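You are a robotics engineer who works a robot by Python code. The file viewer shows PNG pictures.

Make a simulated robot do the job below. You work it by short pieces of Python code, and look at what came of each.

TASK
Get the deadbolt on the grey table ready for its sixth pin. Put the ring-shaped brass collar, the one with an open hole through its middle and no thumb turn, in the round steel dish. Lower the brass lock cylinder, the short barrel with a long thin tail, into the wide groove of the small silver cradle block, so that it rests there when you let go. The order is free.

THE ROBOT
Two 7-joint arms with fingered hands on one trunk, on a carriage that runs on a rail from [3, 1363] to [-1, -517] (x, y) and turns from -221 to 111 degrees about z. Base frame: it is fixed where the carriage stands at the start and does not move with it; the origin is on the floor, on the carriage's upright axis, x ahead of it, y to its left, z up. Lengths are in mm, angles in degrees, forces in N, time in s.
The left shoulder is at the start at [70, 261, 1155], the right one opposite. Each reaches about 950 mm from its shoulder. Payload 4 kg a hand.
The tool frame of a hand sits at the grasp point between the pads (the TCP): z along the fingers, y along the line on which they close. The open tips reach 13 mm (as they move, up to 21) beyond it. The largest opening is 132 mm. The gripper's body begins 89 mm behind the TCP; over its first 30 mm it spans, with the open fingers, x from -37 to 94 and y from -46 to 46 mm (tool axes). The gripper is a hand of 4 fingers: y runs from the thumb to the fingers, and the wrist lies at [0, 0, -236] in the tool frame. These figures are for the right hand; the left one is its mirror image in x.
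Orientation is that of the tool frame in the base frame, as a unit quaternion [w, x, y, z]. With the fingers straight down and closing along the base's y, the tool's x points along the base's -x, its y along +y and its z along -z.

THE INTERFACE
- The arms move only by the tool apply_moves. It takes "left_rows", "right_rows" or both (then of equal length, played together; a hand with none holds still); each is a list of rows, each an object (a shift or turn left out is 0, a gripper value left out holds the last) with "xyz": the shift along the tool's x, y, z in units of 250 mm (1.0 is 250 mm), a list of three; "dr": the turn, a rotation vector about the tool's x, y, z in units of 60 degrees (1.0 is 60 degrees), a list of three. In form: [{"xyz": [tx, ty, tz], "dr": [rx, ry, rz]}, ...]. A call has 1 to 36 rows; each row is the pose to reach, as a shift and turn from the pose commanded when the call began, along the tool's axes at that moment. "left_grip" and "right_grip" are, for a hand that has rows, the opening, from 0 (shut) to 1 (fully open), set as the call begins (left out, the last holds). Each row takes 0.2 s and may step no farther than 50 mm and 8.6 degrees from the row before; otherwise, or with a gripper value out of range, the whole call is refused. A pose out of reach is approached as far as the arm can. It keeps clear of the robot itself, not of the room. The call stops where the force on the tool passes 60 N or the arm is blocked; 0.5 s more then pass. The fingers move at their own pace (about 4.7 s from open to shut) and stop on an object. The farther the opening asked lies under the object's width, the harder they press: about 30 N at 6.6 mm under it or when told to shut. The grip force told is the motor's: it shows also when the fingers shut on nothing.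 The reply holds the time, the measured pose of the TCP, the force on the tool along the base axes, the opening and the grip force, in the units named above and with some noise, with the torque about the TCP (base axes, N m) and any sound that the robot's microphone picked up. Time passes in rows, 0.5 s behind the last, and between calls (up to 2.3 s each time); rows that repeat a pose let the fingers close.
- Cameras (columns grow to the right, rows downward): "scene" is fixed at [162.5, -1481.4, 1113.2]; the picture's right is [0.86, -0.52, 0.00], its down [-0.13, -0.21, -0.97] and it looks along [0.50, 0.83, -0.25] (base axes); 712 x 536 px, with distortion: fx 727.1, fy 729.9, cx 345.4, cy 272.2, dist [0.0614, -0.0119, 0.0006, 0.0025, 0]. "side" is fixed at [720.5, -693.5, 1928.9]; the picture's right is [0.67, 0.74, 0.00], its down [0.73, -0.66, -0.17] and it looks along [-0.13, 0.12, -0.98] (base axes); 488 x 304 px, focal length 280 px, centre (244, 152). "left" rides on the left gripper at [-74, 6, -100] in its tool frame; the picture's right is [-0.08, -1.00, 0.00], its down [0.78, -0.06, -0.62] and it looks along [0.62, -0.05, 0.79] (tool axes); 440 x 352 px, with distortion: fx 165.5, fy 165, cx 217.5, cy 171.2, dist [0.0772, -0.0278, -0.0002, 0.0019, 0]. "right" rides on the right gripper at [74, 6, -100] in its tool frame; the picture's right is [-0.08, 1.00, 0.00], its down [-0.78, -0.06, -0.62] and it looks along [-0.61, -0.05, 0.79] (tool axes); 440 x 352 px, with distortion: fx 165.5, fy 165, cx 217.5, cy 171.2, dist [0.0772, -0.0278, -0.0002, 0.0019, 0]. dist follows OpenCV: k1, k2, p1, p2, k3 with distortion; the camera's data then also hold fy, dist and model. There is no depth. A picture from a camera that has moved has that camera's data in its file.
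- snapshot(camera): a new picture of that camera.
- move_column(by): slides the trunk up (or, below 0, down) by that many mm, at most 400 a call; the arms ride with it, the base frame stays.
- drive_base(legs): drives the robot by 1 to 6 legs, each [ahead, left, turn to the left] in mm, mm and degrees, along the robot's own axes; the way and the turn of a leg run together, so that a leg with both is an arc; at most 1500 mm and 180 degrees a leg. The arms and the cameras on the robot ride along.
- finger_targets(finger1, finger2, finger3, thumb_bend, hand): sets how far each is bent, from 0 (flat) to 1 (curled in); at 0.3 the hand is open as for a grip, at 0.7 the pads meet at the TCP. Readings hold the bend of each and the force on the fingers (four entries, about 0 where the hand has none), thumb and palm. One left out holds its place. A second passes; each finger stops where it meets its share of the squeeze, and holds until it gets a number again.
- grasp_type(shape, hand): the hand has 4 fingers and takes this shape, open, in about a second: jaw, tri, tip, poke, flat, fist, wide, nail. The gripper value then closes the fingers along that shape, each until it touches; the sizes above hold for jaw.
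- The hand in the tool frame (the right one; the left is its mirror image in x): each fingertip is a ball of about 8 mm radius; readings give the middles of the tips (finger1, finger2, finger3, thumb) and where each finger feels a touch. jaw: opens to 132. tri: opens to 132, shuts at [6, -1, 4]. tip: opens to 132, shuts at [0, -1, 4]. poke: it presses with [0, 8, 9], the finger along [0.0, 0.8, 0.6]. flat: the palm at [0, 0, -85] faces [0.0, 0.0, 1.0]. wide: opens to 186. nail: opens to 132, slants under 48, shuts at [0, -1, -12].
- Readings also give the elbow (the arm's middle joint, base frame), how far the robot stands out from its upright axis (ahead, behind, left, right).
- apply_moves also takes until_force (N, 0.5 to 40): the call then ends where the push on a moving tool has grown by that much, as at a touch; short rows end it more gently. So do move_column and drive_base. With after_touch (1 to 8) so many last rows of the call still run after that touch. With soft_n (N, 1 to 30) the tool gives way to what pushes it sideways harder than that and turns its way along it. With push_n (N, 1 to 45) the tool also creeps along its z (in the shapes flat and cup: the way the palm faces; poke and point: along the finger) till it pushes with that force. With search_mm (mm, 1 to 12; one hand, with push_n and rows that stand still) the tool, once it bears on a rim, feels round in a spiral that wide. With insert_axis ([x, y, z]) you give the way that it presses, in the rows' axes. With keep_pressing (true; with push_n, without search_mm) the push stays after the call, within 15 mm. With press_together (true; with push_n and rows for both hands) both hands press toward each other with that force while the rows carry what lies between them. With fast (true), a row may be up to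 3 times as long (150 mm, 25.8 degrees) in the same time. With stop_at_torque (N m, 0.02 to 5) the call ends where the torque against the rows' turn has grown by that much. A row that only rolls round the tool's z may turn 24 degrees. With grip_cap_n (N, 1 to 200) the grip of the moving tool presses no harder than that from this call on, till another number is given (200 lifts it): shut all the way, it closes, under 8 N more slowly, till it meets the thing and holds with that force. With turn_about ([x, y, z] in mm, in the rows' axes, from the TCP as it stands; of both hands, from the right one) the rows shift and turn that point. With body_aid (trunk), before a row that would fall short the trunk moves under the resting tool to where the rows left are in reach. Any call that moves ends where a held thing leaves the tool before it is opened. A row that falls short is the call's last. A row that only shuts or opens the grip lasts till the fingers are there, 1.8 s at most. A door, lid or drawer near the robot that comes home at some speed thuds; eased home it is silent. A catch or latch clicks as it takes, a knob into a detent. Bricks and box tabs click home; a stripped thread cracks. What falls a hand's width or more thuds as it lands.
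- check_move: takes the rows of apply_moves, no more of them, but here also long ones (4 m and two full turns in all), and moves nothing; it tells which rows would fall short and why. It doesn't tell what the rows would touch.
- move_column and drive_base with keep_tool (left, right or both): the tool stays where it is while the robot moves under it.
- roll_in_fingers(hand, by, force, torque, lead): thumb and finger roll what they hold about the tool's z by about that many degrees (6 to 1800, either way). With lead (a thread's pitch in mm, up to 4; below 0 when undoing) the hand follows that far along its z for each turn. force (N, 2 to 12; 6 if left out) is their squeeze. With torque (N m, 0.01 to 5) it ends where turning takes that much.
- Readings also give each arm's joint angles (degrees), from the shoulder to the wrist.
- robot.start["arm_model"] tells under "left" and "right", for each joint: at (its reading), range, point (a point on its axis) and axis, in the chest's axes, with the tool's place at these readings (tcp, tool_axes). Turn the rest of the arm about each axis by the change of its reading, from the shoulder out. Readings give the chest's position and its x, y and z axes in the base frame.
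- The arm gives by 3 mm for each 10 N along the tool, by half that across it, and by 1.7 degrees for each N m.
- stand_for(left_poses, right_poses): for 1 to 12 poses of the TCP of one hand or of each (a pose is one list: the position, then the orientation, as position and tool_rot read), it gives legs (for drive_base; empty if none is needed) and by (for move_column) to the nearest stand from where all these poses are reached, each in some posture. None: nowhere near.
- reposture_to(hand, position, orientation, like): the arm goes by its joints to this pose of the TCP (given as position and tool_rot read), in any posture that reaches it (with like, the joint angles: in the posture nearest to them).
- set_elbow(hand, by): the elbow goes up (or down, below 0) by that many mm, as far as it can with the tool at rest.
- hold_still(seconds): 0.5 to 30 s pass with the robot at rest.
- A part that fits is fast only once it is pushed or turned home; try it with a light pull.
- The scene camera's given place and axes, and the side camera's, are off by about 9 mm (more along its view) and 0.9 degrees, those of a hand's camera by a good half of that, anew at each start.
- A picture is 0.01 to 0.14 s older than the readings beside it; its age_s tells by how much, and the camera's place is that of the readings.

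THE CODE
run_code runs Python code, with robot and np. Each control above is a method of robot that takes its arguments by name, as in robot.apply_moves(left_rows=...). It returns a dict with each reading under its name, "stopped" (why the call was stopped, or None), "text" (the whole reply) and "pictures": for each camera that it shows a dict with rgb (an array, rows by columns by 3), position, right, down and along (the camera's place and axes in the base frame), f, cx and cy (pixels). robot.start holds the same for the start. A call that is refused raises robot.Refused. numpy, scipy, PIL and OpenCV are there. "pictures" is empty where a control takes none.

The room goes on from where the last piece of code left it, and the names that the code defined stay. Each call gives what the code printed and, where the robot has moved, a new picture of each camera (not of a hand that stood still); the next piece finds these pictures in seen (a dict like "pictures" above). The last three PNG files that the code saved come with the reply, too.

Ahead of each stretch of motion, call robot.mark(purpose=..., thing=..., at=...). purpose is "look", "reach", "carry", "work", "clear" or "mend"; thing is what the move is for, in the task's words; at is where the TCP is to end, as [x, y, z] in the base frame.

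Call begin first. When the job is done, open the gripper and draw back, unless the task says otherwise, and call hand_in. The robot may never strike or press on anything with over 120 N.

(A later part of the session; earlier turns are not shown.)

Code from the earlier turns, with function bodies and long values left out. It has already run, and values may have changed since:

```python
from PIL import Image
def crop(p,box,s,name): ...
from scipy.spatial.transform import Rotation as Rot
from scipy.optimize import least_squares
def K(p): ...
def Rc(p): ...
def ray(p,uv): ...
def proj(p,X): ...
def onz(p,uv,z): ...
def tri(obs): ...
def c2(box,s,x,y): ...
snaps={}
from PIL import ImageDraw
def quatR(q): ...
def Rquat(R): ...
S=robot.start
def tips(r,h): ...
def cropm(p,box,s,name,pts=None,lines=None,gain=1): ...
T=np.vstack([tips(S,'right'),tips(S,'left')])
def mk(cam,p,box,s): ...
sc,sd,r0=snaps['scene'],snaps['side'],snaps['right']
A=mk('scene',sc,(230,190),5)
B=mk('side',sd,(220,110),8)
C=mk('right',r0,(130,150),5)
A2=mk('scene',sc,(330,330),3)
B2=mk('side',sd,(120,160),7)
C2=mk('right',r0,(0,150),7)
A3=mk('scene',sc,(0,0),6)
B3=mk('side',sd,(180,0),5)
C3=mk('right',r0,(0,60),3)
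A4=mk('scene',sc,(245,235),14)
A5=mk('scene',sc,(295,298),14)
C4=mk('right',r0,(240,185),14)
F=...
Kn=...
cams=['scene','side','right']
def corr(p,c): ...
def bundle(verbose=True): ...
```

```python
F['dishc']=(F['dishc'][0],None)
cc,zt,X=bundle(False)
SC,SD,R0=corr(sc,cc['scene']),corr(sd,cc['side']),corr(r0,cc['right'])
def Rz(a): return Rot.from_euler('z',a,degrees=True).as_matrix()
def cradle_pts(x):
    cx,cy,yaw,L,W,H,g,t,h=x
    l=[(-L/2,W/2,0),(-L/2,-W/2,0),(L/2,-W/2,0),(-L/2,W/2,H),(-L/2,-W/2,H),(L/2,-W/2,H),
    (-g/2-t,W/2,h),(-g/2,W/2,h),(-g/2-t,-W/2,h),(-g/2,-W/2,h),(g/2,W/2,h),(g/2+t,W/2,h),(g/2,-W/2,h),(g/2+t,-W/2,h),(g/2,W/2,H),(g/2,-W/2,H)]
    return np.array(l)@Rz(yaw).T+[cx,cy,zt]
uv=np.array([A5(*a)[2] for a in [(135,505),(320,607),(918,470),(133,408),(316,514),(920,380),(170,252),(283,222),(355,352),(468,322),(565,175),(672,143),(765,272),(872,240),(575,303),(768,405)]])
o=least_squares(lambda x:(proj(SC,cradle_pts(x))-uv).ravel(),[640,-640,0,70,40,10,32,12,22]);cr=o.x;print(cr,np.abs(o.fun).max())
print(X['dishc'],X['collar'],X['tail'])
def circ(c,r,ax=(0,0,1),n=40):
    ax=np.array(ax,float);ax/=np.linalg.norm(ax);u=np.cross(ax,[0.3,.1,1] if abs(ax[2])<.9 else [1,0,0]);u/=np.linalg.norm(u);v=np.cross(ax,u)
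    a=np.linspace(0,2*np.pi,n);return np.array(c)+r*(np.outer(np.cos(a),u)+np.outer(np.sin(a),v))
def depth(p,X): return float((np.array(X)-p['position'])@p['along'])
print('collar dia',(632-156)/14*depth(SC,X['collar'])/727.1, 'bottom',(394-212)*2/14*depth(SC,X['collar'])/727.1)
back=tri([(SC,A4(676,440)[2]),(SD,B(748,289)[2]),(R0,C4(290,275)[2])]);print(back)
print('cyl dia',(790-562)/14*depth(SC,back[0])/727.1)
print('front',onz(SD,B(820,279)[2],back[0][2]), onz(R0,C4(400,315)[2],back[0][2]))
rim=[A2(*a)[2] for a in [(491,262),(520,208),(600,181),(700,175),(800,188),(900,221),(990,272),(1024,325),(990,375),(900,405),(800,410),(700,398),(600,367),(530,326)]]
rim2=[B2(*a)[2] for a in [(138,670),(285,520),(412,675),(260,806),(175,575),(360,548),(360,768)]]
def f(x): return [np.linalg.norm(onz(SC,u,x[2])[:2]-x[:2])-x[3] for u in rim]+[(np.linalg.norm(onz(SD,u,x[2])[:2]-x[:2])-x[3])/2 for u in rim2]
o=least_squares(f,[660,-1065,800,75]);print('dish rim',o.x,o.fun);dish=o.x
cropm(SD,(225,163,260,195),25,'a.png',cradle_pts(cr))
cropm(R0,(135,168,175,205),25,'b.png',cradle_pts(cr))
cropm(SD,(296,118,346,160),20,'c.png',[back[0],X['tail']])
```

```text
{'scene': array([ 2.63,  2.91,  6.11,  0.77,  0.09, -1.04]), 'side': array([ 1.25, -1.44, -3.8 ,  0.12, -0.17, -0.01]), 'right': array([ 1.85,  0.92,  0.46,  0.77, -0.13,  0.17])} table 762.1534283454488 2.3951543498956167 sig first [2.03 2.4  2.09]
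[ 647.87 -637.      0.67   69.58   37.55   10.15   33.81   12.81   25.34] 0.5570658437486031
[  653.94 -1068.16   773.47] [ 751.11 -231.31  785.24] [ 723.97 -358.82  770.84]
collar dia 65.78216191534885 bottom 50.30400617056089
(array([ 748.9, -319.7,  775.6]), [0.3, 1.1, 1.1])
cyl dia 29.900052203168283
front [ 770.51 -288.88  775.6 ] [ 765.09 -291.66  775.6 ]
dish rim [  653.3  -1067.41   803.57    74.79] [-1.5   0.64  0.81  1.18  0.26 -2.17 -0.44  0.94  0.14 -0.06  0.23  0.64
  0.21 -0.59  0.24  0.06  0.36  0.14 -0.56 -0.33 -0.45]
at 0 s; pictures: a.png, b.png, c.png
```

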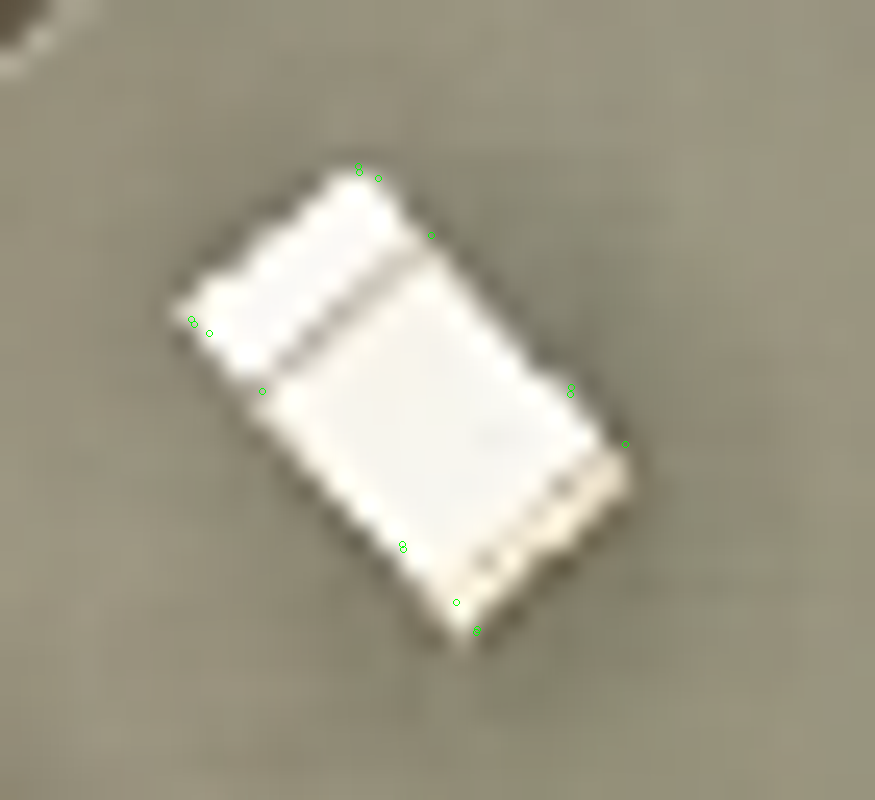

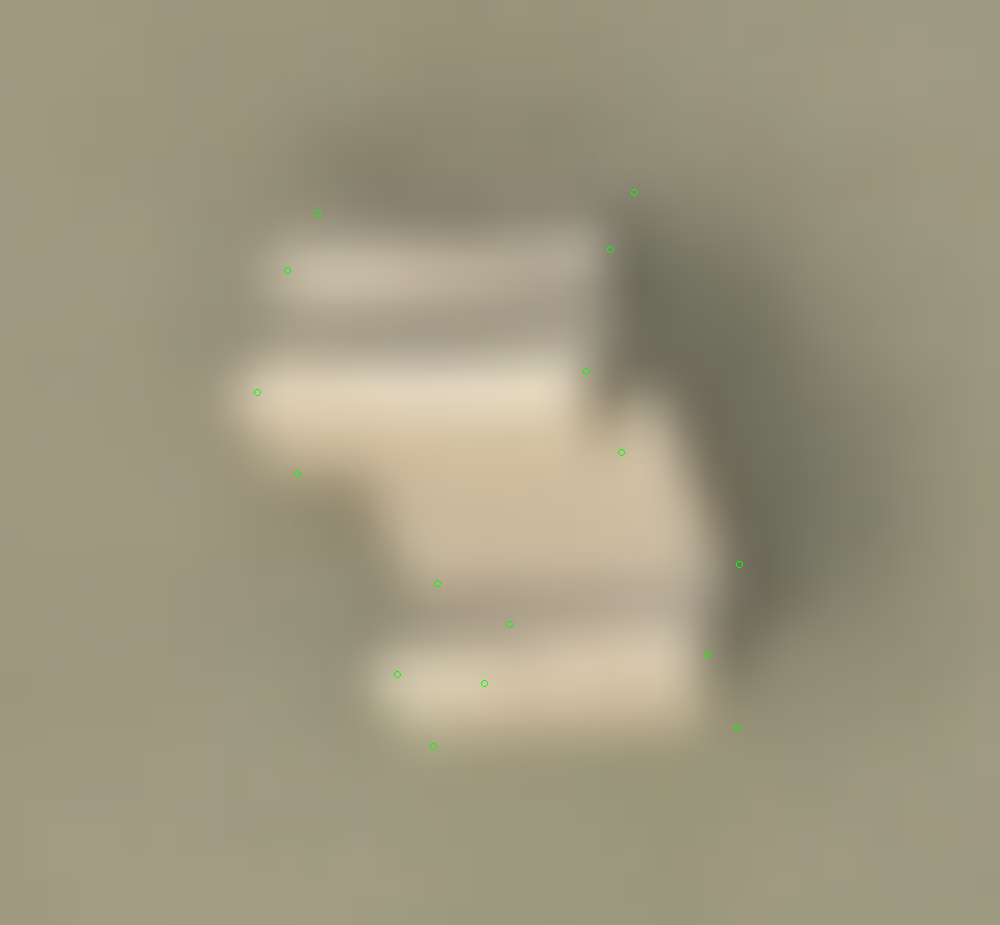

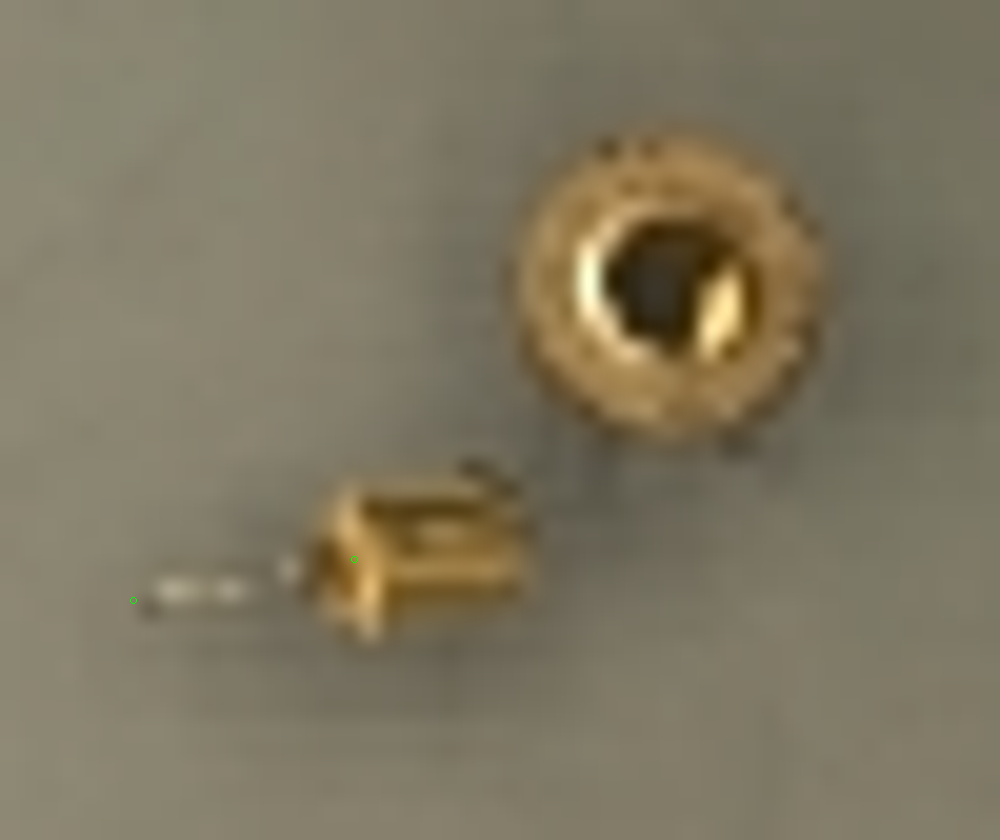

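```python
def Rd(yaw,tilt=0):
    # fingers down, tool x pointing at base yaw
    x=np.array([np.cos(np.radians(yaw)),np.sin(np.radians(yaw)),0]);z=np.array([0,0,-1.]);return np.array([x,np.cross(z,x),z]).T
def pose(p,yaw): return list(map(float,p))+Rquat(Rd(yaw))
poses=[pose([751,-231,785],250),pose([751,-231,880],250),pose([653,-1067,790],220),pose([653,-1067,870],220),pose([758,-305,790],237),pose([648,-637,800],270),pose([648,-637,860],270)]
r=robot.stand_for(right_poses=poses);print(r['text'])
r=robot.stand_for(right_poses=poses[:2]+poses[4:]);print(r['text'])
AM=S['arm_model']['right']
def fk(q):
    R=np.eye(3);t=np.zeros(3);pts=[]
    for i in range(7):
        p=np.array(AM['point'][i]);a=np.array(AM['axis'][i]);pts.append(R@p+t)
        Ri=Rot.from_rotvec(a/np.linalg.norm(a)*np.radians(q[i]-AM['at'][i])).as_matrix()
        t=t+R@(p-Ri@p);R=R@Ri
    return R@np.array(AM['tcp'])+t,R@np.array(AM['tool_axes']).T,pts
lo,hi=np.array(AM['range']).T
def ik(p,R,q0,y,head,zc):
    pc=Rz(head).T@(np.array(p)-[0,y,zc]);Rc_=Rz(head).T@R
    def f(q):
        t,Rr,_=fk(q);return np.concatenate([t-pc,Rot.from_matrix(Rr@Rc_.T).as_rotvec()*300,(q-q0)*.03])
    o=least_squares(f,np.clip(q0,lo+2.1,hi-2.1),bounds=(lo+2,hi-2));return o.x,np.linalg.norm(o.fun[:6]),Rz(head)@fk(o.x)[2][3]+[0,y,zc]
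for st in [(-450,45,1155),(-400,30,1155),(-430,40,1155),(-480,55,1155)]:
    q=np.array(AM['at']);print(st)
    for ps in poses:
        q,e,el=ik(ps[:3],quatR(ps[3:]),q,*st);print('  ',q.round(),round(e,1),el.round())
for a in [(660,545),(935,545)]: print(onz(SC,A(*a)[2],zt))
```

```text
legs: [[-1.1, -513.9, 0.0], [0.0, 0.0, 60.0]]
by: -100.0
legs: [[-0.3, -150.0, 0.0], [0.0, 0.0, 30.0]]
by: -100.0
(-450, 45, 1155)
   [-64. 145.  16.  76. -40.  41.  69.] 69.1 [ 587. -525. 1264.]
   [-64. 145.  27.  66. -45.  58.  72.] 26.4 [ 585. -520. 1267.]
   [ -64.   57.   74.   45. -104.   84.   19.] 0.0 [ 354. -928. 1068.]
   [ -64.   56.   91.   50. -116.   98.   20.] 0.0 [ 351. -931. 1076.]
   [-64. 145.   8.  74. -32.  41.  74.] 27.4 [ 588. -528. 1262.]
   [-20. 123. -42. 106. -52.  27.  29.] 0.0 [ 523. -753. 1323.]
   [-10. 129. -47. 109. -48.  33.  26.] 0.0 [ 490. -761. 1363.]
(-400, 30, 1155)
   [-64. 145.  29.  82. -53.  40.  71.] 144.1 [ 547. -618. 1268.]
   [-64. 145.  40.  77. -56.  53.  74.] 105.5 [ 545. -614. 1272.]
   [-64.  84.  32.  34. -64.  71.  15.] 0.0 [ 372. -917. 1123.]
   [-64.  80.  65.  38. -93.  87.  19.] 0.0 [ 353. -927. 1126.]
   [-64. 145.  25.  80. -49.  41.  79.] 98.3 [ 547. -620. 1266.]
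   [-42. 116.   0.  96. -69.  46.  37.] 0.0 [ 474. -814. 1258.]
   [-29. 117.  -5.  98. -67.  53.  36.] 0.0 [ 451. -827. 1285.]
(-430, 40, 1155)
   [-64. 145.  21.  78. -45.  41.  71.] 90.8 [ 577. -553. 1265.]
   [-64. 145.  32.  70. -50.  57.  73.] 49.4 [ 576. -549. 1269.]
   [-64.  65.  64.  41. -96.  80.  18.] 0.0 [ 358. -926. 1084.]
   [ -64.   63.   84.   46. -110.   94.   20.] 0.0 [ 351. -930. 1091.]
   [-64. 145.  14.  76. -39.  42.  76.] 47.4 [ 578. -556. 1263.]
   [-25. 121. -31. 103. -57.  32.  32.] 0.0 [ 508. -771. 1307.]
   [-14. 126. -37. 106. -53.  38.  29.] 0.0 [ 478. -778. 1346.]
(-480, 55, 1155)
   [-64. 145.   2.  73. -25.  40.  63.] 25.9 [ 594. -458. 1261.]
   [-58. 145.   6.  68. -29.  54.  65.] 0.0 [ 586. -466. 1290.]
   [-64.  99. -86.  71.  75.  64. -43.] 0.1 [ 576. -763. 1166.]
   [-64. 104. -98.  76.  79.  75. -45.] 0.0 [ 587. -739. 1186.]
   [-62. 145.  -9.  77. -13.  37.  63.] 0.1 [ 593. -467. 1271.]
   [-10. 126. -64. 112. -39.  18.  17.] 0.1 [ 543. -717. 1343.]
   [ -2. 133. -67. 115. -37.  24.  15.] 0.0 [ 506. -723. 1387.]
[ 768.1  -525.02  762.15]
[ 841.15 -575.11  762.15]
at 0 s; pictures: scene, side
```

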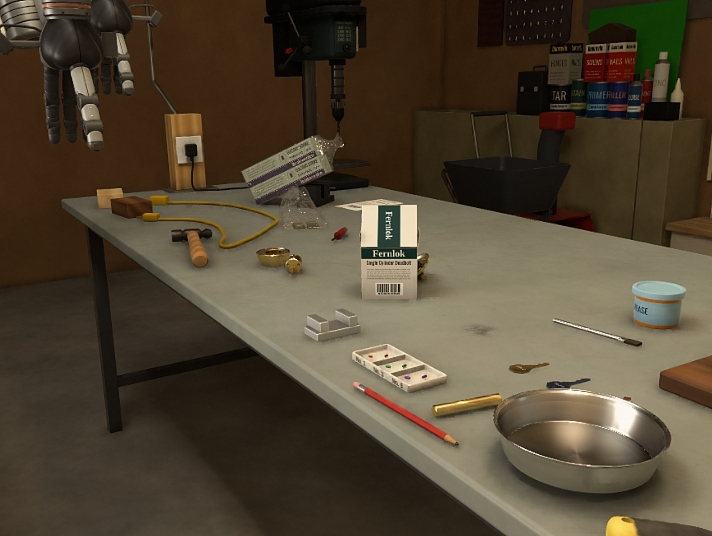

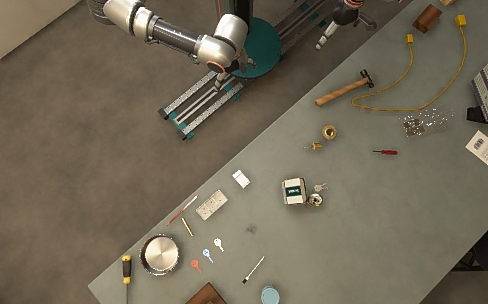

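```python
def simulate(st,wps,n=8,verbose=True):
    y,head,zc=st
    q=np.array(AM['at'],float);p=Rz(head)@np.array(AM['tcp'])+[0,y,zc];yaw=180+head
    print(st,'tcp after drive',p,yaw)
    for p2,yaw2 in wps:
        me=0;ms=0
        for s in np.linspace(0,1,n+1)[1:]:
            q2,e,el=ik(p+(np.array(p2)-p)*s,Rd(yaw+(yaw2-yaw)*s),q,*st);me=max(me,e);ms=max(ms,np.abs(q2-q).max());q=q2
        p=np.array(p2,float);yaw=yaw2
        print('  ',p2,yaw2,q.round(),round(me,1),round(ms),el.round())
wps=[([751,-231,880],250),([751,-231,785],250),([740,-250,880],250),([653,-637,880],235),([653,-1067,870],220),([653,-1067,790],220),([653,-1067,870],220),([653,-637,880],235),([758,-305,860],237),([758,-305,790],237),([648,-637,860],270),([648,-637,800],270)]
for st in [(-510,60,1055),(-510,60,1100),(-510,60,1155),(-510,66,1055)]: simulate(st,wps)
print(robot.check_move.__doc__, robot.drive_base.__doc__)
```

```text
(-510, 60, 1055) tcp after drive [ 566.05 -395.37  934.4 ] 240
   [751, -231, 880] 250 [-52. 132.  25.  64. -51.  73.  76.] 0.0 8 [ 604. -520. 1193.]
   [751, -231, 785] 250 [-62. 132.  25.  65. -51.  63.  76.] 0.0 1 [ 615. -506. 1152.]
   [740, -250, 880] 250 [-48. 130.  24.  70. -54.  73.  78.] 0.0 2 [ 605. -543. 1198.]
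   [653, -637, 880] 235 [ 40. 135. -68. 111. -63.  64.  72.] 0.0 24 [ 434. -850. 1248.]
   [653, -1067, 870] 220 [ 88. 141. -82.  54. -93.  97.  22.] 0.1 17 [ 347. -944. 1070.]
   [653, -1067, 790] 220 [ 96. 142. -90.  54. -96.  91.  22.] 0.0 1 [ 345. -943. 1027.]
   [653, -1067, 870] 220 [ 88. 141. -82.  54. -93.  97.  22.] 0.0 1 [ 347. -944. 1070.]
   [653, -637, 880] 235 [ 89. 123. -79. 110. -86.  99.  82.] 0.0 13 [ 456. -899. 1065.]
   [758, -305, 860] 237 [ 88.  69. -80.  72. -93.  98.  95.] 0.0 8 [ 634. -610. 1055.]
   [758, -305, 790] 237 [ 81.  70. -82.  72. -93.  89.  95.] 0.0 1 [ 633. -613. 1035.]
   [648, -637, 860] 270 [ 84. 125. -81. 112. -85.  93.  47.] 0.0 9 [ 449. -902. 1079.]
   [648, -637, 800] 270 [ 85. 124. -91. 112. -89.  84.  47.] 0.0 1 [ 451. -902. 1072.]
(-510, 60, 1100) tcp after drive [ 566.05 -395.37  979.4 ] 240
   [751, -231, 880] 250 [-57. 132.  26.  65. -52.  69.  76.] 0.0 9 [ 610. -515. 1219.]
   [751, -231, 785] 250 [-64. 136.  15.  65. -40.  55.  71.] 0.0 5 [ 609. -480. 1193.]
   [740, -250, 880] 250 [-49. 134.  11.  72. -44.  62.  74.] 0.0 2 [ 598. -520. 1251.]
   [653, -637, 880] 235 [ 26. 136. -71. 113. -56.  48.  67.] 0.0 13 [ 456. -806. 1325.]
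   [653, -1067, 870] 220 [  63.  139. -116.   58.  -46.   68.   15.] 0.0 13 [ 371. -920. 1209.]
   [653, -1067, 790] 220 [  71.  136. -124.   56.  -48.   62.   15.] 0.0 1 [ 382. -928. 1162.]
   [653, -1067, 870] 220 [  63.  139. -116.   58.  -46.   68.   15.] 0.0 1 [ 371. -920. 1209.]
   [653, -637, 880] 235 [ 27. 135. -71. 113. -58.  49.  68.] 0.0 13 [ 456. -811. 1320.]
   [758, -305, 860] 237 [-44. 132.   1.  76. -41.  57.  81.] 0.0 12 [ 598. -550. 1258.]
   [758, -305, 790] 237 [-53. 131.   3.  75. -40.  50.  81.] 0.0 1 [ 611. -532. 1222.]
   [648, -637, 860] 270 [ 24. 134. -73. 114. -57.  44.  33.] 0.0 12 [ 466. -799. 1324.]
   [648, -637, 800] 270 [ 20. 127. -75. 113. -61.  36.  36.] 0.0 1 [ 502. -790. 1293.]
(-510, 60, 1155) tcp after drive [ 566.05 -395.37 1034.4 ] 240
   [751, -231, 880] 250 [-63. 131.  26.  64. -52.  63.  76.] 0.0 9 [ 616. -506. 1248.]
   [751, -231, 785] 250 [-64. 145.  -4.  72. -16.  40.  59.] 16.0 9 [ 591. -439. 1260.]
   [740, -250, 880] 250 [-52. 145.  -7.  76. -21.  48.  61.] 7.3 2 [ 578. -465. 1317.]
   [653, -637, 880] 235 [  5. 135. -73. 115. -38.  27.  52.] 0.0 10 [ 501. -731. 1399.]
   [653, -1067, 870] 220 [  56.  133. -132.   61.  -25.   56.    6.] 0.0 13 [ 409. -904. 1269.]
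   [653, -1067, 790] 220 [  68.  128. -142.   57.  -25.   51.    6.] 0.0 2 [ 422. -912. 1214.]
   [653, -1067, 870] 220 [  56.  133. -131.   61.  -25.   56.    6.] 0.0 2 [ 409. -904. 1269.]
   [653, -637, 880] 235 [  5. 135. -73. 115. -38.  27.  52.] 0.0 12 [ 501. -732. 1398.]
   [758, -305, 860] 237 [-50. 142. -14.  80. -17.  43.  67.] 0.0 9 [ 585. -489. 1318.]
   [758, -305, 790] 237 [-60. 141. -10.  77. -16.  37.  66.] 0.0 1 [ 600. -474. 1271.]
   [648, -637, 860] 270 [  6. 132. -73. 115. -45.  27.  23.] 0.0 10 [ 510. -742. 1382.]
   [648, -637, 800] 270 [ -0. 124. -72. 112. -48.  20.  26.] 0.0 1 [ 548. -733. 1340.]
(-510, 66, 1055) tcp after drive [ 550.97 -336.83  934.4 ] 246
   [751, -231, 880] 250 [-43. 123.  19.  69. -57.  74.  78.] 0.0 7 [ 615. -526. 1190.]
   [751, -231, 785] 250 [-54. 122.  20.  70. -56.  63.  78.] 0.0 2 [ 625. -510. 1154.]
   [740, -250, 880] 250 [-38. 120.  17.  75. -60.  74.  81.] 0.0 2 [ 616. -550. 1190.]
   [653, -637, 880] 235 [ 46. 142. -78. 112. -63.  64.  68.] 0.0 24 [ 419. -832. 1251.]
   [653, -1067, 870] 220 [ 101.  144.  -62.   48. -121.  109.   13.] 24.0 31 [ 375. -908. 1016.]
   [653, -1067, 790] 220 [ 111.  145.  -66.   50. -128.  104.   12.] 0.0 2 [ 372. -899.  964.]
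   [653, -1067, 870] 220 [ 103.  143.  -59.   49. -125.  110.   13.] 0.0 1 [ 378. -906. 1009.]
   [653, -637, 880] 235 [107. 132. -83. 110. -94. 112.  78.] 24.0 12 [ 452. -871.  993.]
   [758, -305, 860] 237 [102.  80. -98.  76. -89.  94.  95.] 0.0 7 [ 636. -613. 1071.]
   [758, -305, 790] 237 [  96.   80. -102.   77.  -88.   84.   96.] 0.0 1 [ 636. -612. 1058.]
   [648, -637, 860] 270 [ 98. 134. -84. 112. -91. 103.  44.] 0.0 9 [ 438. -884. 1025.]
   [648, -637, 800] 270 [100. 135. -95. 112. -96.  95.  43.] 0.0 1 [ 430. -886. 1010.]
None None
at 0 s; pictures: none, as the robot has not moved
```

```python
robot.mark(purpose='reach',thing='ring-shaped brass collar',at=[751,-231,785])
r=robot.drive_base(legs=[[-1.1,-510,0],[0,0,60]]);print(r['text'])
if not r['stopped']:
    r=robot.move_column(by=-100);print(r['text'])
last=r
```

```text
t: 5.6
left_position: [337.3, -103.9, 1093.8]
left_tool_rot: [0.0, -0.51, 0.86, -0.001]
left_force: [0.8, 0.6, 0.2]
left_ft_torque: [0.0, 0.03, 0.01]
left_width: 132.2
left_grasp_force: 0.0
left_shape: jaw
left_bend: [0.3, 0.3, 0.3, 0.3]
left_finger forces: [0.0, 0.0, 0.0, 0.1, 0.0, 0.0]
left_fingertips: [[-22.8, 73.9, 5.6], [-0.5, 74.0, 5.0], [22.5, 74.2, 5.3], [-0.3, -76.7, 4.6]]
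left_joint angles: [100.1, -4.6, -74.1, 61.9, -88.0, 107.9, -21.8]
left_elbow: [31.6, -34.9, 1229.1]
right_position: [561.8, -380.2, 1034.3]
right_tool_rot: [0.0, -0.511, 0.86, -0.001]
right_force: [-0.2, 0.4, -0.5]
right_ft_torque: [-0.04, 0.0, 0.02]
right_width: 132.1
right_grasp_force: 0.0
right_shape: jaw
right_bend: [0.3, 0.3, 0.3, 0.3]
right_finger forces: [0.0, 0.0, 0.0, 0.0, 0.0, 0.0]
right_fingertips: [[23.2, 73.8, 4.9], [0.5, 73.4, 5.8], [-22.9, 73.9, 5.7], [-0.1, -75.6, 4.3]]
right_joint angles: [0.0, 110.4, 4.8, 116.0, -69.6, 85.3, 116.0]
right_elbow: [581.0, -713.7, 1287.5]
trunk travel left (down, up): [-632.0, 308.0]
robot x, y, heading: [0.5, -508.8, 61.5]
stands out: [1886.0, 250.0, 1103.0, 689.0]
chest position: [-1.7, -507.8, 1153.8]
chest axes: [[0.4802, 0.8772, -0.0002], [-0.8772, 0.4802, -0.0004], [-0.0002, 0.0003, 1.0]]
t: 7.4
left_position: [338.3, -105.0, 995.2]
left_tool_rot: [0.0, -0.51, 0.86, 0.0]
left_force: [0.0, 0.2, 0.0]
left_ft_torque: [0.04, 0.0, -0.01]
left_width: 132.2
left_grasp_force: 0.1
left_shape: jaw
left_bend: [0.3, 0.3, 0.3, 0.3]
left_finger forces: [0.0, 0.0, 0.1, 0.0, 0.0, 0.0]
left_fingertips: [[-22.8, 73.9, 5.6], [-0.5, 74.0, 5.0], [22.5, 74.2, 5.3], [-0.3, -76.7, 4.6]]
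left_joint angles: [100.1, -4.7, -74.0, 61.7, -88.0, 108.0, -21.9]
left_elbow: [31.0, -31.6, 1127.9]
right_position: [562.6, -381.2, 935.1]
right_tool_rot: [0.0, -0.51, 0.86, 0.001]
right_force: [0.4, 0.3, 0.4]
right_ft_torque: [0.01, 0.01, 0.03]
right_width: 132.1
right_grasp_force: 0.1
right_shape: jaw
right_bend: [0.3, 0.3, 0.3, 0.3]
right_finger forces: [0.0, 0.0, 0.0, 0.1, 0.0, 0.1]
right_fingertips: [[23.2, 73.8, 4.9], [0.5, 73.4, 5.8], [-22.9, 73.9, 5.7], [-0.1, -75.6, 4.3]]
right_joint angles: [0.1, 110.4, 4.8, 115.9, -69.6, 85.4, 116.0]
right_elbow: [582.3, -712.9, 1187.2]
trunk travel left (down, up): [-532.0, 408.0]
robot x, y, heading: [0.5, -508.8, 61.5]
stands out: [1886.0, 250.0, 1104.0, 689.0]
chest position: [-2.3, -508.2, 1053.4]
chest axes: [[0.4809, 0.8768, 0.0003], [-0.8768, 0.4809, -0.0002], [-0.0003, -0.0002, 1.0]]
at 7 s; pictures: scene, right, left, side
```

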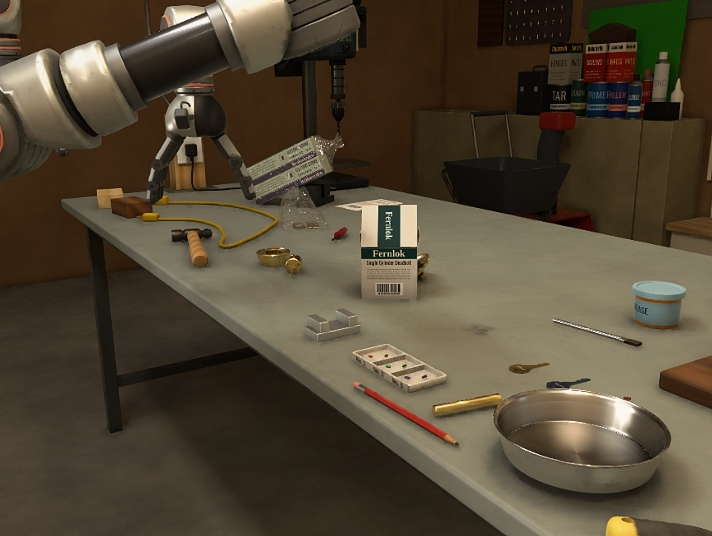

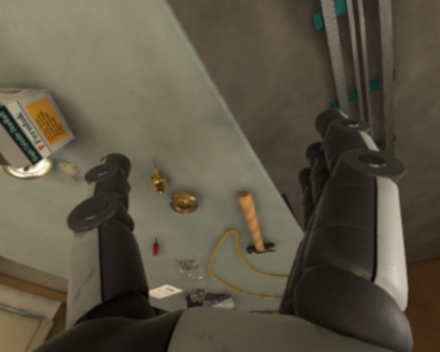

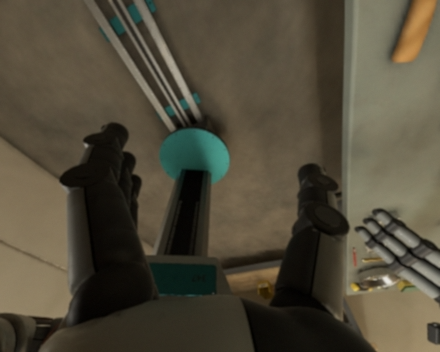

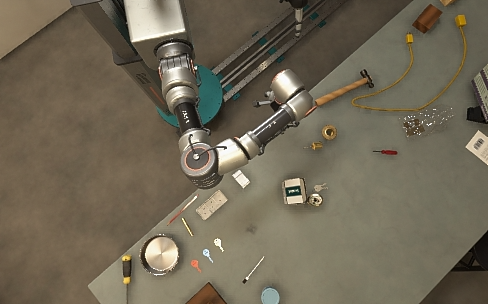

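```python
from scipy.interpolate import PchipInterpolator
def avg(cam,n=6):
    ims=[robot.snapshot(camera=cam)['pictures'][cam] for i in range(n)]
    q=dict(ims[0]); q['rgb']=np.mean([i['rgb'] for i in ims],0).round().astype(np.uint8)
    for k in ['position','right','down','along']: q[k]=np.mean([i[k] for i in ims],0)
    return q
r1=avg('right');sc1=avg('scene');T1=tips(last,'right')
cmd={'p':np.array(last['right_position'],float),'R':quatR(last['right_tool_rot'])}
def torows(ps,Rs):
    return [{'xyz':[float(a) for a in cmd['R'].T@(p-cmd['p'])/250],'dr':[float(a) for a in np.degrees(Rot.from_matrix(cmd['R'].T@R).as_rotvec())/60]} for p,R in zip(ps,Rs)]
def plan(wps,R=None,step=35,n=None,hold=0):
    R=cmd['R'] if R is None else R
    W=np.vstack([cmd['p']]+[np.array(w,float) for w in wps]);d=np.r_[0,np.cumsum(np.linalg.norm(np.diff(W,axis=0),axis=1)+1e-6)]
    rv=Rot.from_matrix(cmd['R'].T@R).as_rotvec()
    if n is None: n=int(max(2,np.ceil(1.3*d[-1]/step),np.ceil(1.3*np.degrees(np.linalg.norm(rv))/7.5)))
    u=np.arange(1,n+1)/n;s=.5*u+.5*(1-np.cos(np.pi*u))/2
    ps=list(PchipInterpolator(d,W)(s*d[-1]));Rs=[cmd['R']@Rot.from_rotvec(rv*k).as_matrix() for k in s]
    return ps+[ps[-1]]*hold,Rs+[Rs[-1]]*hold
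def show(r):
    print('stopped:',r['stopped'])
    print('\n'.join(l for l in r['text'].split('\n') if not l.startswith(('left','stands','chest axes','trunk'))))
    R=quatR(r['right_tool_rot']);print('yaw',np.degrees(np.arctan2(R[1,0],R[0,0]))%360,'z',R[:,2],'cmd',cmd['p'])
def go(wps,R=None,grip=None,step=35,n=None,hold=0,check=True,**kw):
    global last
    ps,Rs=plan(wps,R,step,n,hold);rows=torows(ps,Rs)
    if grip is not None: kw['right_grip']=grip
    r=robot.apply_moves(right_rows=rows,**kw)
    if r['stopped']: cmd['p']=np.array(r['right_position'],float);cmd['R']=quatR(r['right_tool_rot'])
    else: cmd['p']=ps[-1];cmd['R']=Rs[-1]
    last=r;show(r);return r
def chk(wps,R=None,**k):
    t=robot.check_move(right_rows=torows(*plan(wps,R,**k)));print(t['text']);return t
t=chk([[700,-272,890],[751,-231,840]],Rd(245))
print({k:v for k,v in t.items() if k!='pictures'})
```

```text
every row is in reach
right fingertips at the last pose, as now bent (base frame): [[674.0, -221.0, 834.0], [684.0, -200.0, 834.0], [694.0, -179.0, 834.0], [819.0, -263.0, 835.0]]
{'stopped': None, 'text': 'every row is in reach\nright fingertips at the last pose, as now bent (base frame): [[674.0, -221.0, 834.0], [684.0, -200.0, 834.0], [694.0, -179.0, 834.0], [819.0, -263.0, 835.0]]', 'every row is in reach': '', 'right fingertips at the last pose, as now bent (base frame)': [[674.0, -221.0, 834.0], [684.0, -200.0, 834.0], [694.0, -179.0, 834.0], [819.0, -263.0, 835.0]]}
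at 7 s; pictures: scene, side
```

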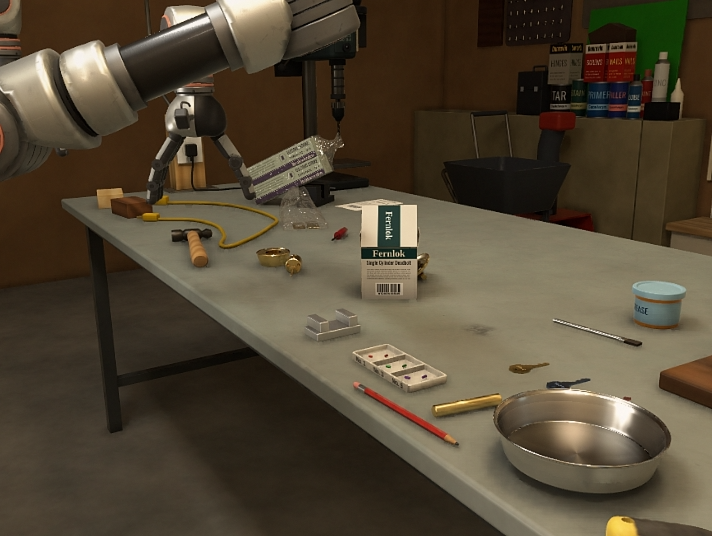

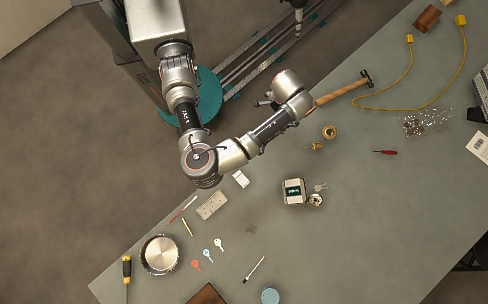

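```python
r=go([[700,-272,890],[751,-231,835]],Rd(245),grip=0.67)
r2=avg('right');sc2=avg('scene');T2=tips(last,'right')
cropm(corr(r2,cc['right']),(140,0,300,170),6,'a.png',[X['collar'],X['tail'],back[0]],[circ(X['collar'],33)])
cropm(corr(sc2,cc['scene']),(220,190,330,290),9,'b.png',T2,gain=1.3)
cropm(corr(r1,cc['right']),(135,150,215,225),12,'c.png',[X['collar'],X['tail'],back[0]],[circ(X['collar'],33)])
```

```text
stopped: None
t: 9.8
right_position: [749.5, -231.1, 833.4]
right_tool_rot: [-0.003, -0.537, 0.844, -0.001]
right_force: [0.2, 0.5, 0.1]
right_ft_torque: [-0.01, 0.01, 0.03]
right_width: 86.9
right_grasp_force: 0.1
right_shape: jaw
right_bend: [0.44, 0.44, 0.44, 0.44]
right_finger forces: [0.0, 0.0, 0.0, 0.1, 0.0, 0.0]
right_fingertips: [[22.7, 52.4, 4.8], [0.4, 51.8, 5.3], [-23.2, 52.2, 4.5], [0.3, -54.1, 4.8]]
right_joint angles: [-54.9, 129.7, 24.0, 66.1, -52.6, 68.6, 81.8]
right_elbow: [610.5, -513.7, 1176.9]
right joints allow a turn about the tool's z of: [100.0, -260.0]
robot x, y, heading: [0.5, -508.8, 61.5]
chest position: [-0.6, -507.2, 1054.5]
yaw 244.9338682688646 z [-0. -0. -1.] cmd [ 751. -231.  835.]
at 10 s; pictures: scene, right, side, a.png, b.png, c.png
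```

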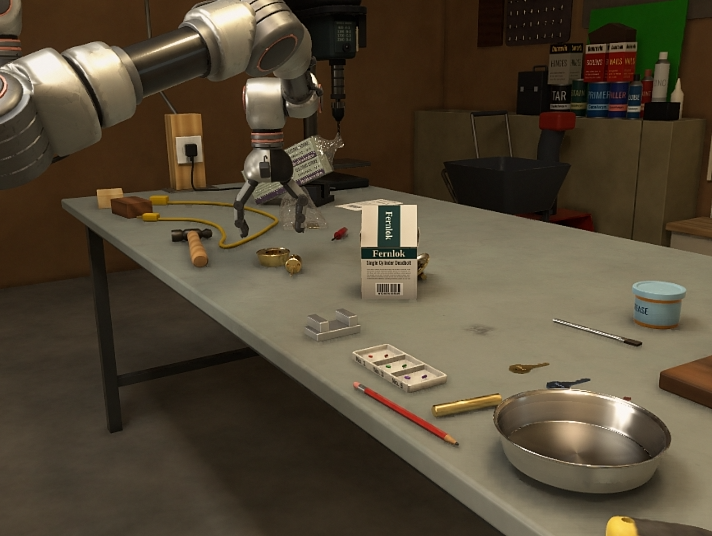

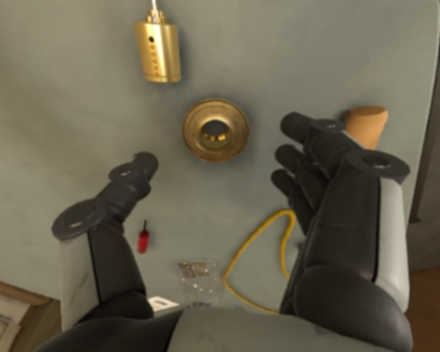

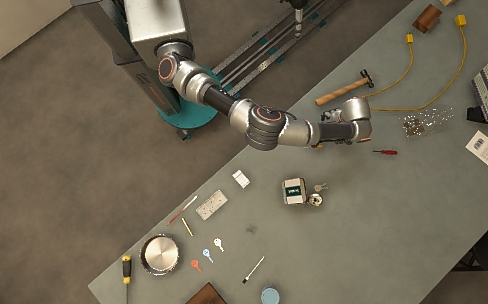

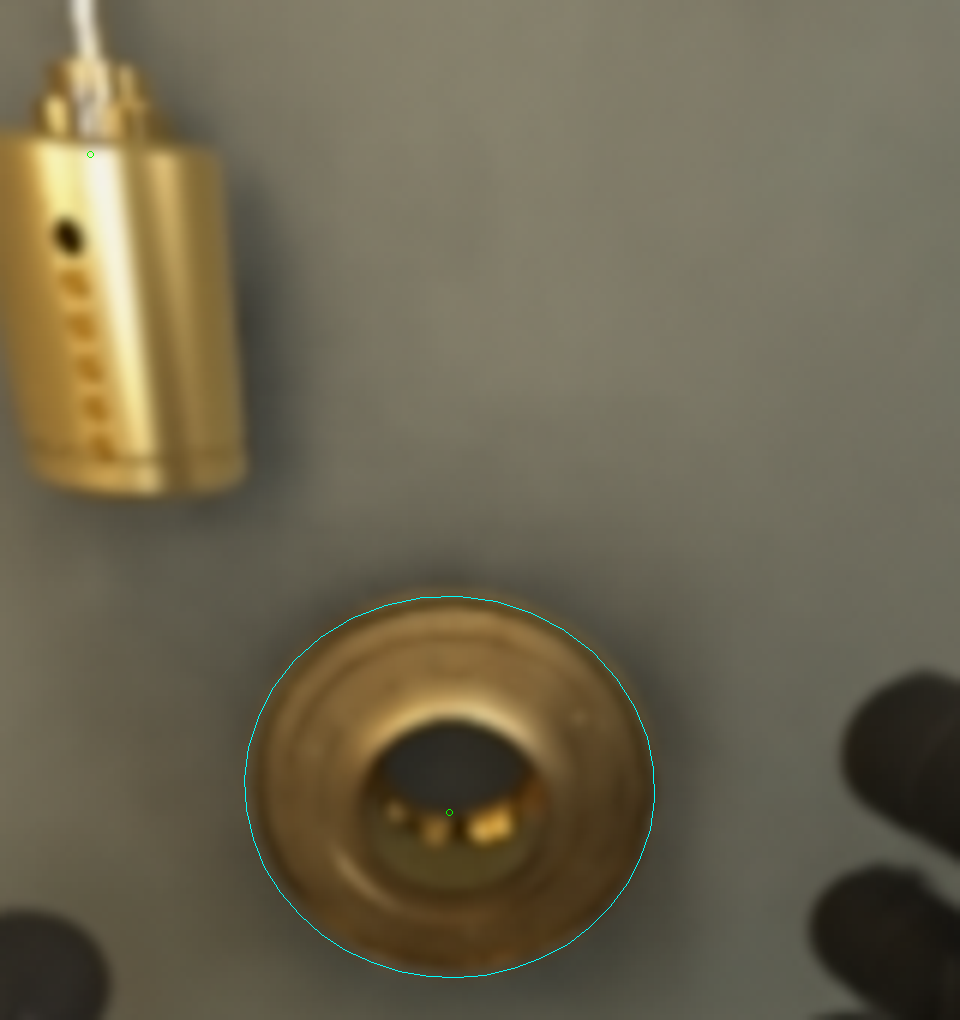

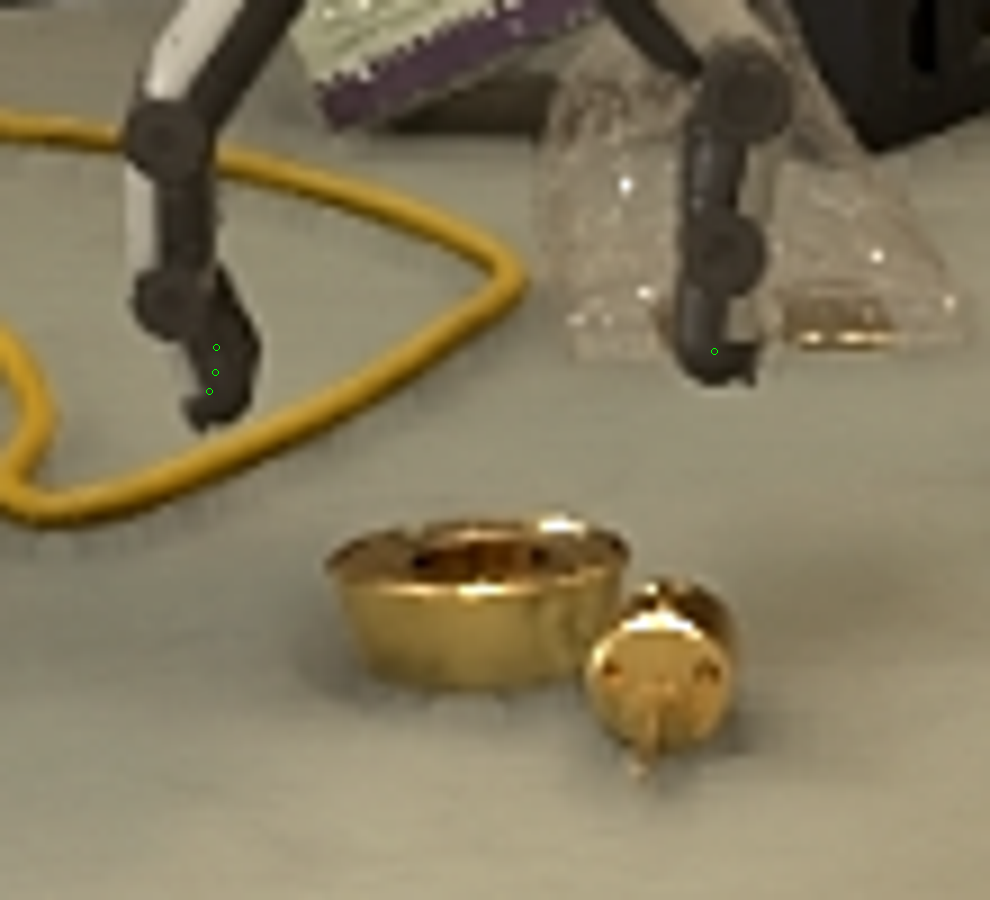

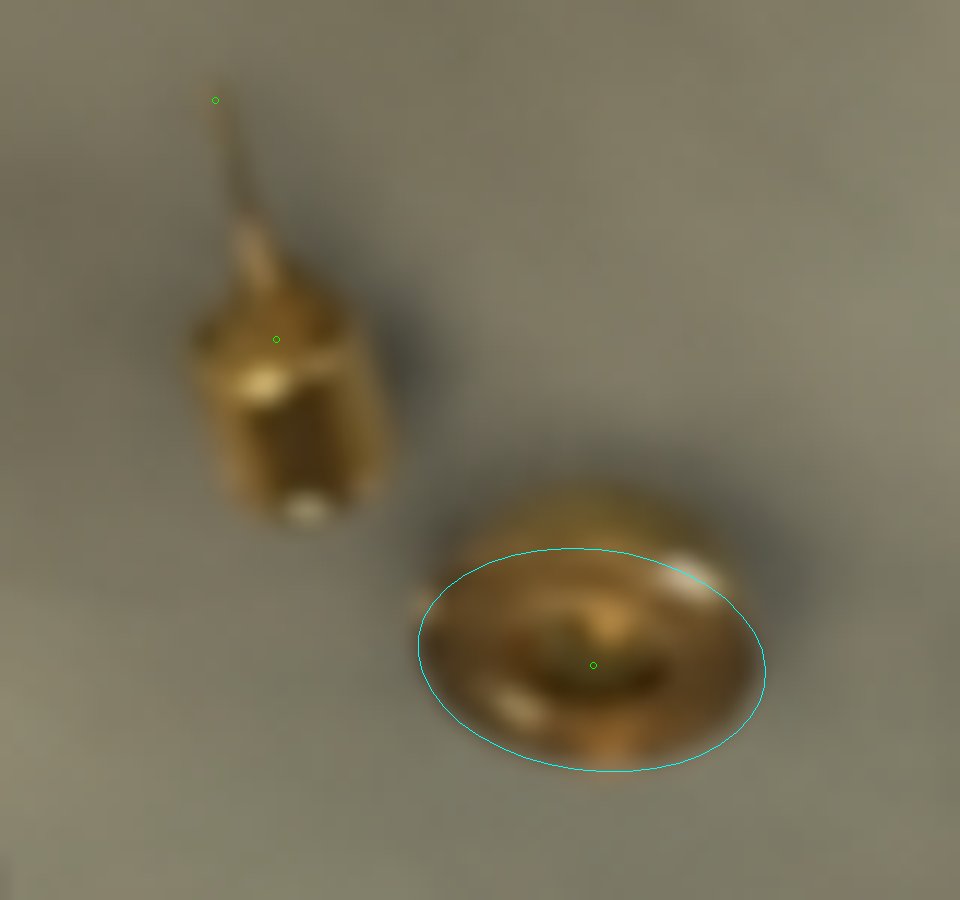

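```python
cmd['p']=cmd['p']+np.array([-1,0,-1.])
r=go([[750.5,-231,781.5]],step=20)
if not r['stopped']:
    r=robot.apply_moves(right_rows=[{'xyz':[0,0,0]}],right_grip=0.38,grip_cap_n=20);last=r;show(r)
```

```text
stopped: None
t: 11.1
right_position: [752.7, -232.7, 781.6]
right_tool_rot: [-0.001, -0.536, 0.844, -0.002]
right_force: [0.3, -0.1, -0.4]
right_ft_torque: [0.02, -0.02, 0.01]
right_width: 86.9
right_grasp_force: 0.2
right_shape: jaw
right_bend: [0.44, 0.44, 0.44, 0.44]
right_finger forces: [0.1, 0.0, 0.0, 0.0, 0.1, 0.1]
right_fingertips: [[22.7, 52.4, 4.8], [0.4, 51.8, 5.3], [-23.2, 52.2, 4.5], [0.3, -54.1, 4.8]]
right_joint angles: [-60.7, 129.8, 23.8, 65.5, -51.6, 62.8, 81.1]
right_elbow: [616.8, -503.4, 1151.3]
right joints allow a turn about the tool's z of: [110.0, -250.0]
robot x, y, heading: [0.5, -508.8, 61.5]
chest position: [-0.5, -507.3, 1054.5]
yaw 244.836646782277 z [ 0. -0. -1.] cmd [ 750.5 -231.   781.5]
stopped: None
t: 12.8
right_position: [752.8, -232.9, 781.3]
right_tool_rot: [-0.001, -0.536, 0.844, -0.002]
right_force: [-0.4, -0.1, -0.1]
right_mean force: [-0.18, -0.05, -0.06]
right_ft_torque: [-0.02, 0.02, 0.01]
right_width: 50.9
right_grasp_force: 9.0
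right_shape: jaw
right_bend: [0.58, 0.52, 0.57, 0.54]
right_finger forces: [2.8, 7.3, 3.6, 0.1, 13.7, 0.0]
right_fingertips: [[23.1, 29.5, 3.5], [0.3, 37.0, 5.2], [-23.8, 29.9, 5.2], [0.2, -35.2, 2.7]]
right_touch: [[18.9, 24.3, 2.9], [-0.1, 31.6, 4.6], [-19.5, 26.1, 2.7], [0.4, -29.1, 1.0]]
right_joint angles: [-60.7, 129.8, 23.8, 65.6, -51.6, 62.8, 81.2]
right_elbow: [616.8, -503.4, 1151.3]
right joints allow a turn about the tool's z of: [110.0, -250.0]
robot x, y, heading: [0.5, -508.8, 61.5]
chest position: [-0.4, -507.3, 1054.5]
yaw 244.836646782277 z [ 0. -0. -1.] cmd [ 750.5 -231.   781.5]
at 13 s; pictures: scene, right, side
```

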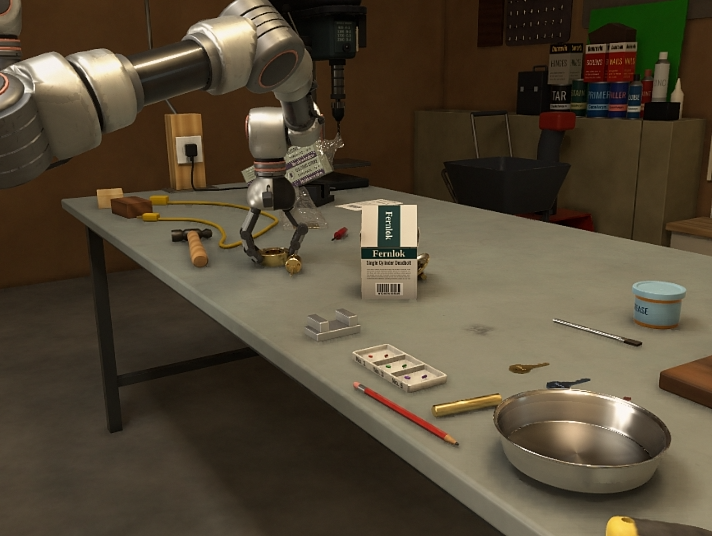

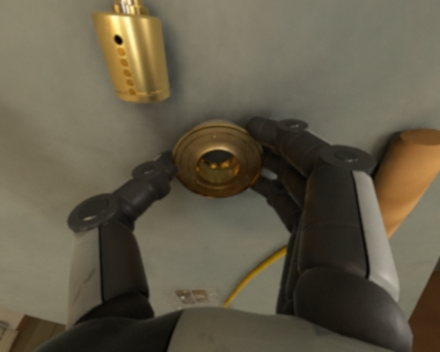

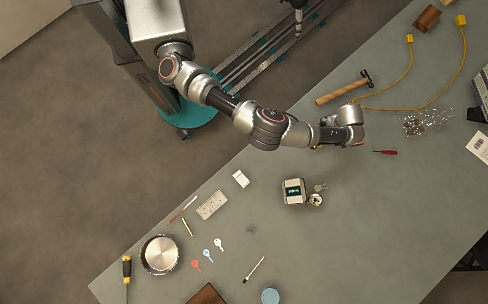

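```python
r3=avg('right');sc3=avg('scene');T3=tips(last,'right')
cmd['p']=cmd['p']+np.array([1,-.8,0])
W=[[750,-233,825],[700,-310,865],[640,-500,870],[640,-800,865],[652,-1030,850],[653,-1067,825]]
t=chk(W,Rd(238),step=45)
```

```text
every row is in reach
right fingertips at the last pose, as now bent (base frame): [[615.0, -1070.0, 823.0], [621.0, -1047.0, 821.0], [639.0, -1031.0, 822.0], [682.0, -1085.0, 824.0]]
at 13 s; pictures: scene, side
```

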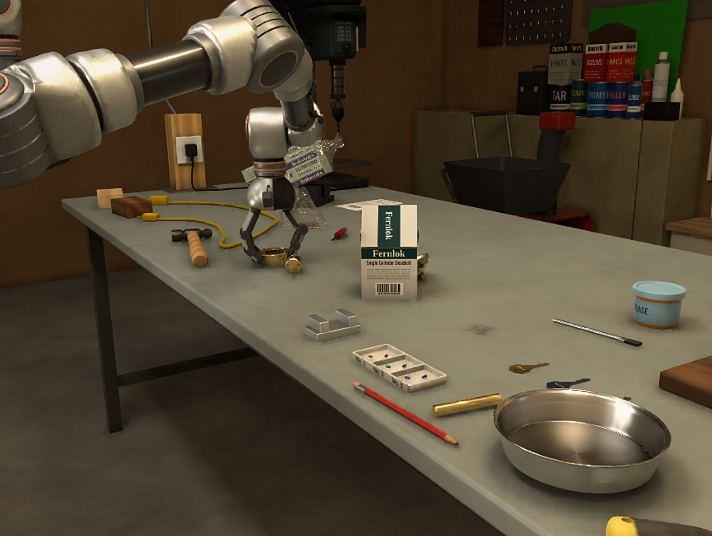

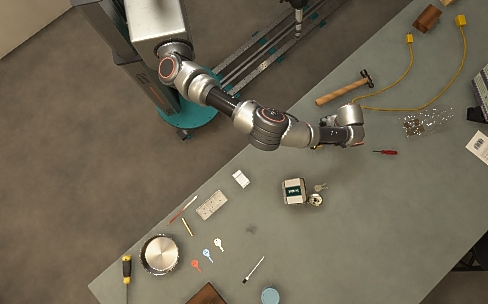

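```python
robot.mark(purpose='carry',thing='ring-shaped brass collar',at=[653,-1067,786])
r=go(W,Rd(238),step=45)
r4=avg('right');sc4=avg('scene');T4=tips(last,'right')
cropm(corr(r4,cc['right']),(0,0,440,352),2,'a.png',[X['dishc']],[circ(dish[:3],dish[3])])
cropm(corr(sc4,cc['scene']),(470,280,712,510),4,'b.png',T4,gain=1.3)
```

```text
stopped: None
t: 18.9
right_position: [653.2, -1066.7, 827.0]
right_tool_rot: [-0.001, -0.483, 0.876, -0.002]
right_force: [0.4, -0.6, -0.7]
right_ft_torque: [0.0, -0.03, 0.01]
right_width: 51.8
right_grasp_force: 6.6
right_shape: jaw
right_bend: [0.57, 0.53, 0.57, 0.53]
right_finger forces: [0.4, 4.9, 1.7, 0.1, 6.6, 0.0]
right_fingertips: [[23.1, 28.9, 5.2], [0.1, 35.5, 5.8], [-23.8, 29.9, 5.2], [-0.5, -37.0, 3.7]]
right_touch: [[19.7, 23.2, 2.4], [0.3, 30.6, 3.5], [-19.3, 25.3, 2.7], [0.1, -31.4, -0.1]]
right_joint angles: [96.7, 142.5, -81.0, 53.0, -102.2, 97.1, 2.7]
right_elbow: [351.0, -932.4, 1027.4]
right joints allow a turn about the tool's z of: [170.0, -170.0]
robot x, y, heading: [0.5, -508.8, 61.5]
chest position: [-0.5, -507.2, 1054.6]
yaw 237.74176830002529 z [ 0. -0. -1.] cmd [  653. -1067.   825.]
at 19 s; pictures: scene, right, side, a.png, b.png
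```

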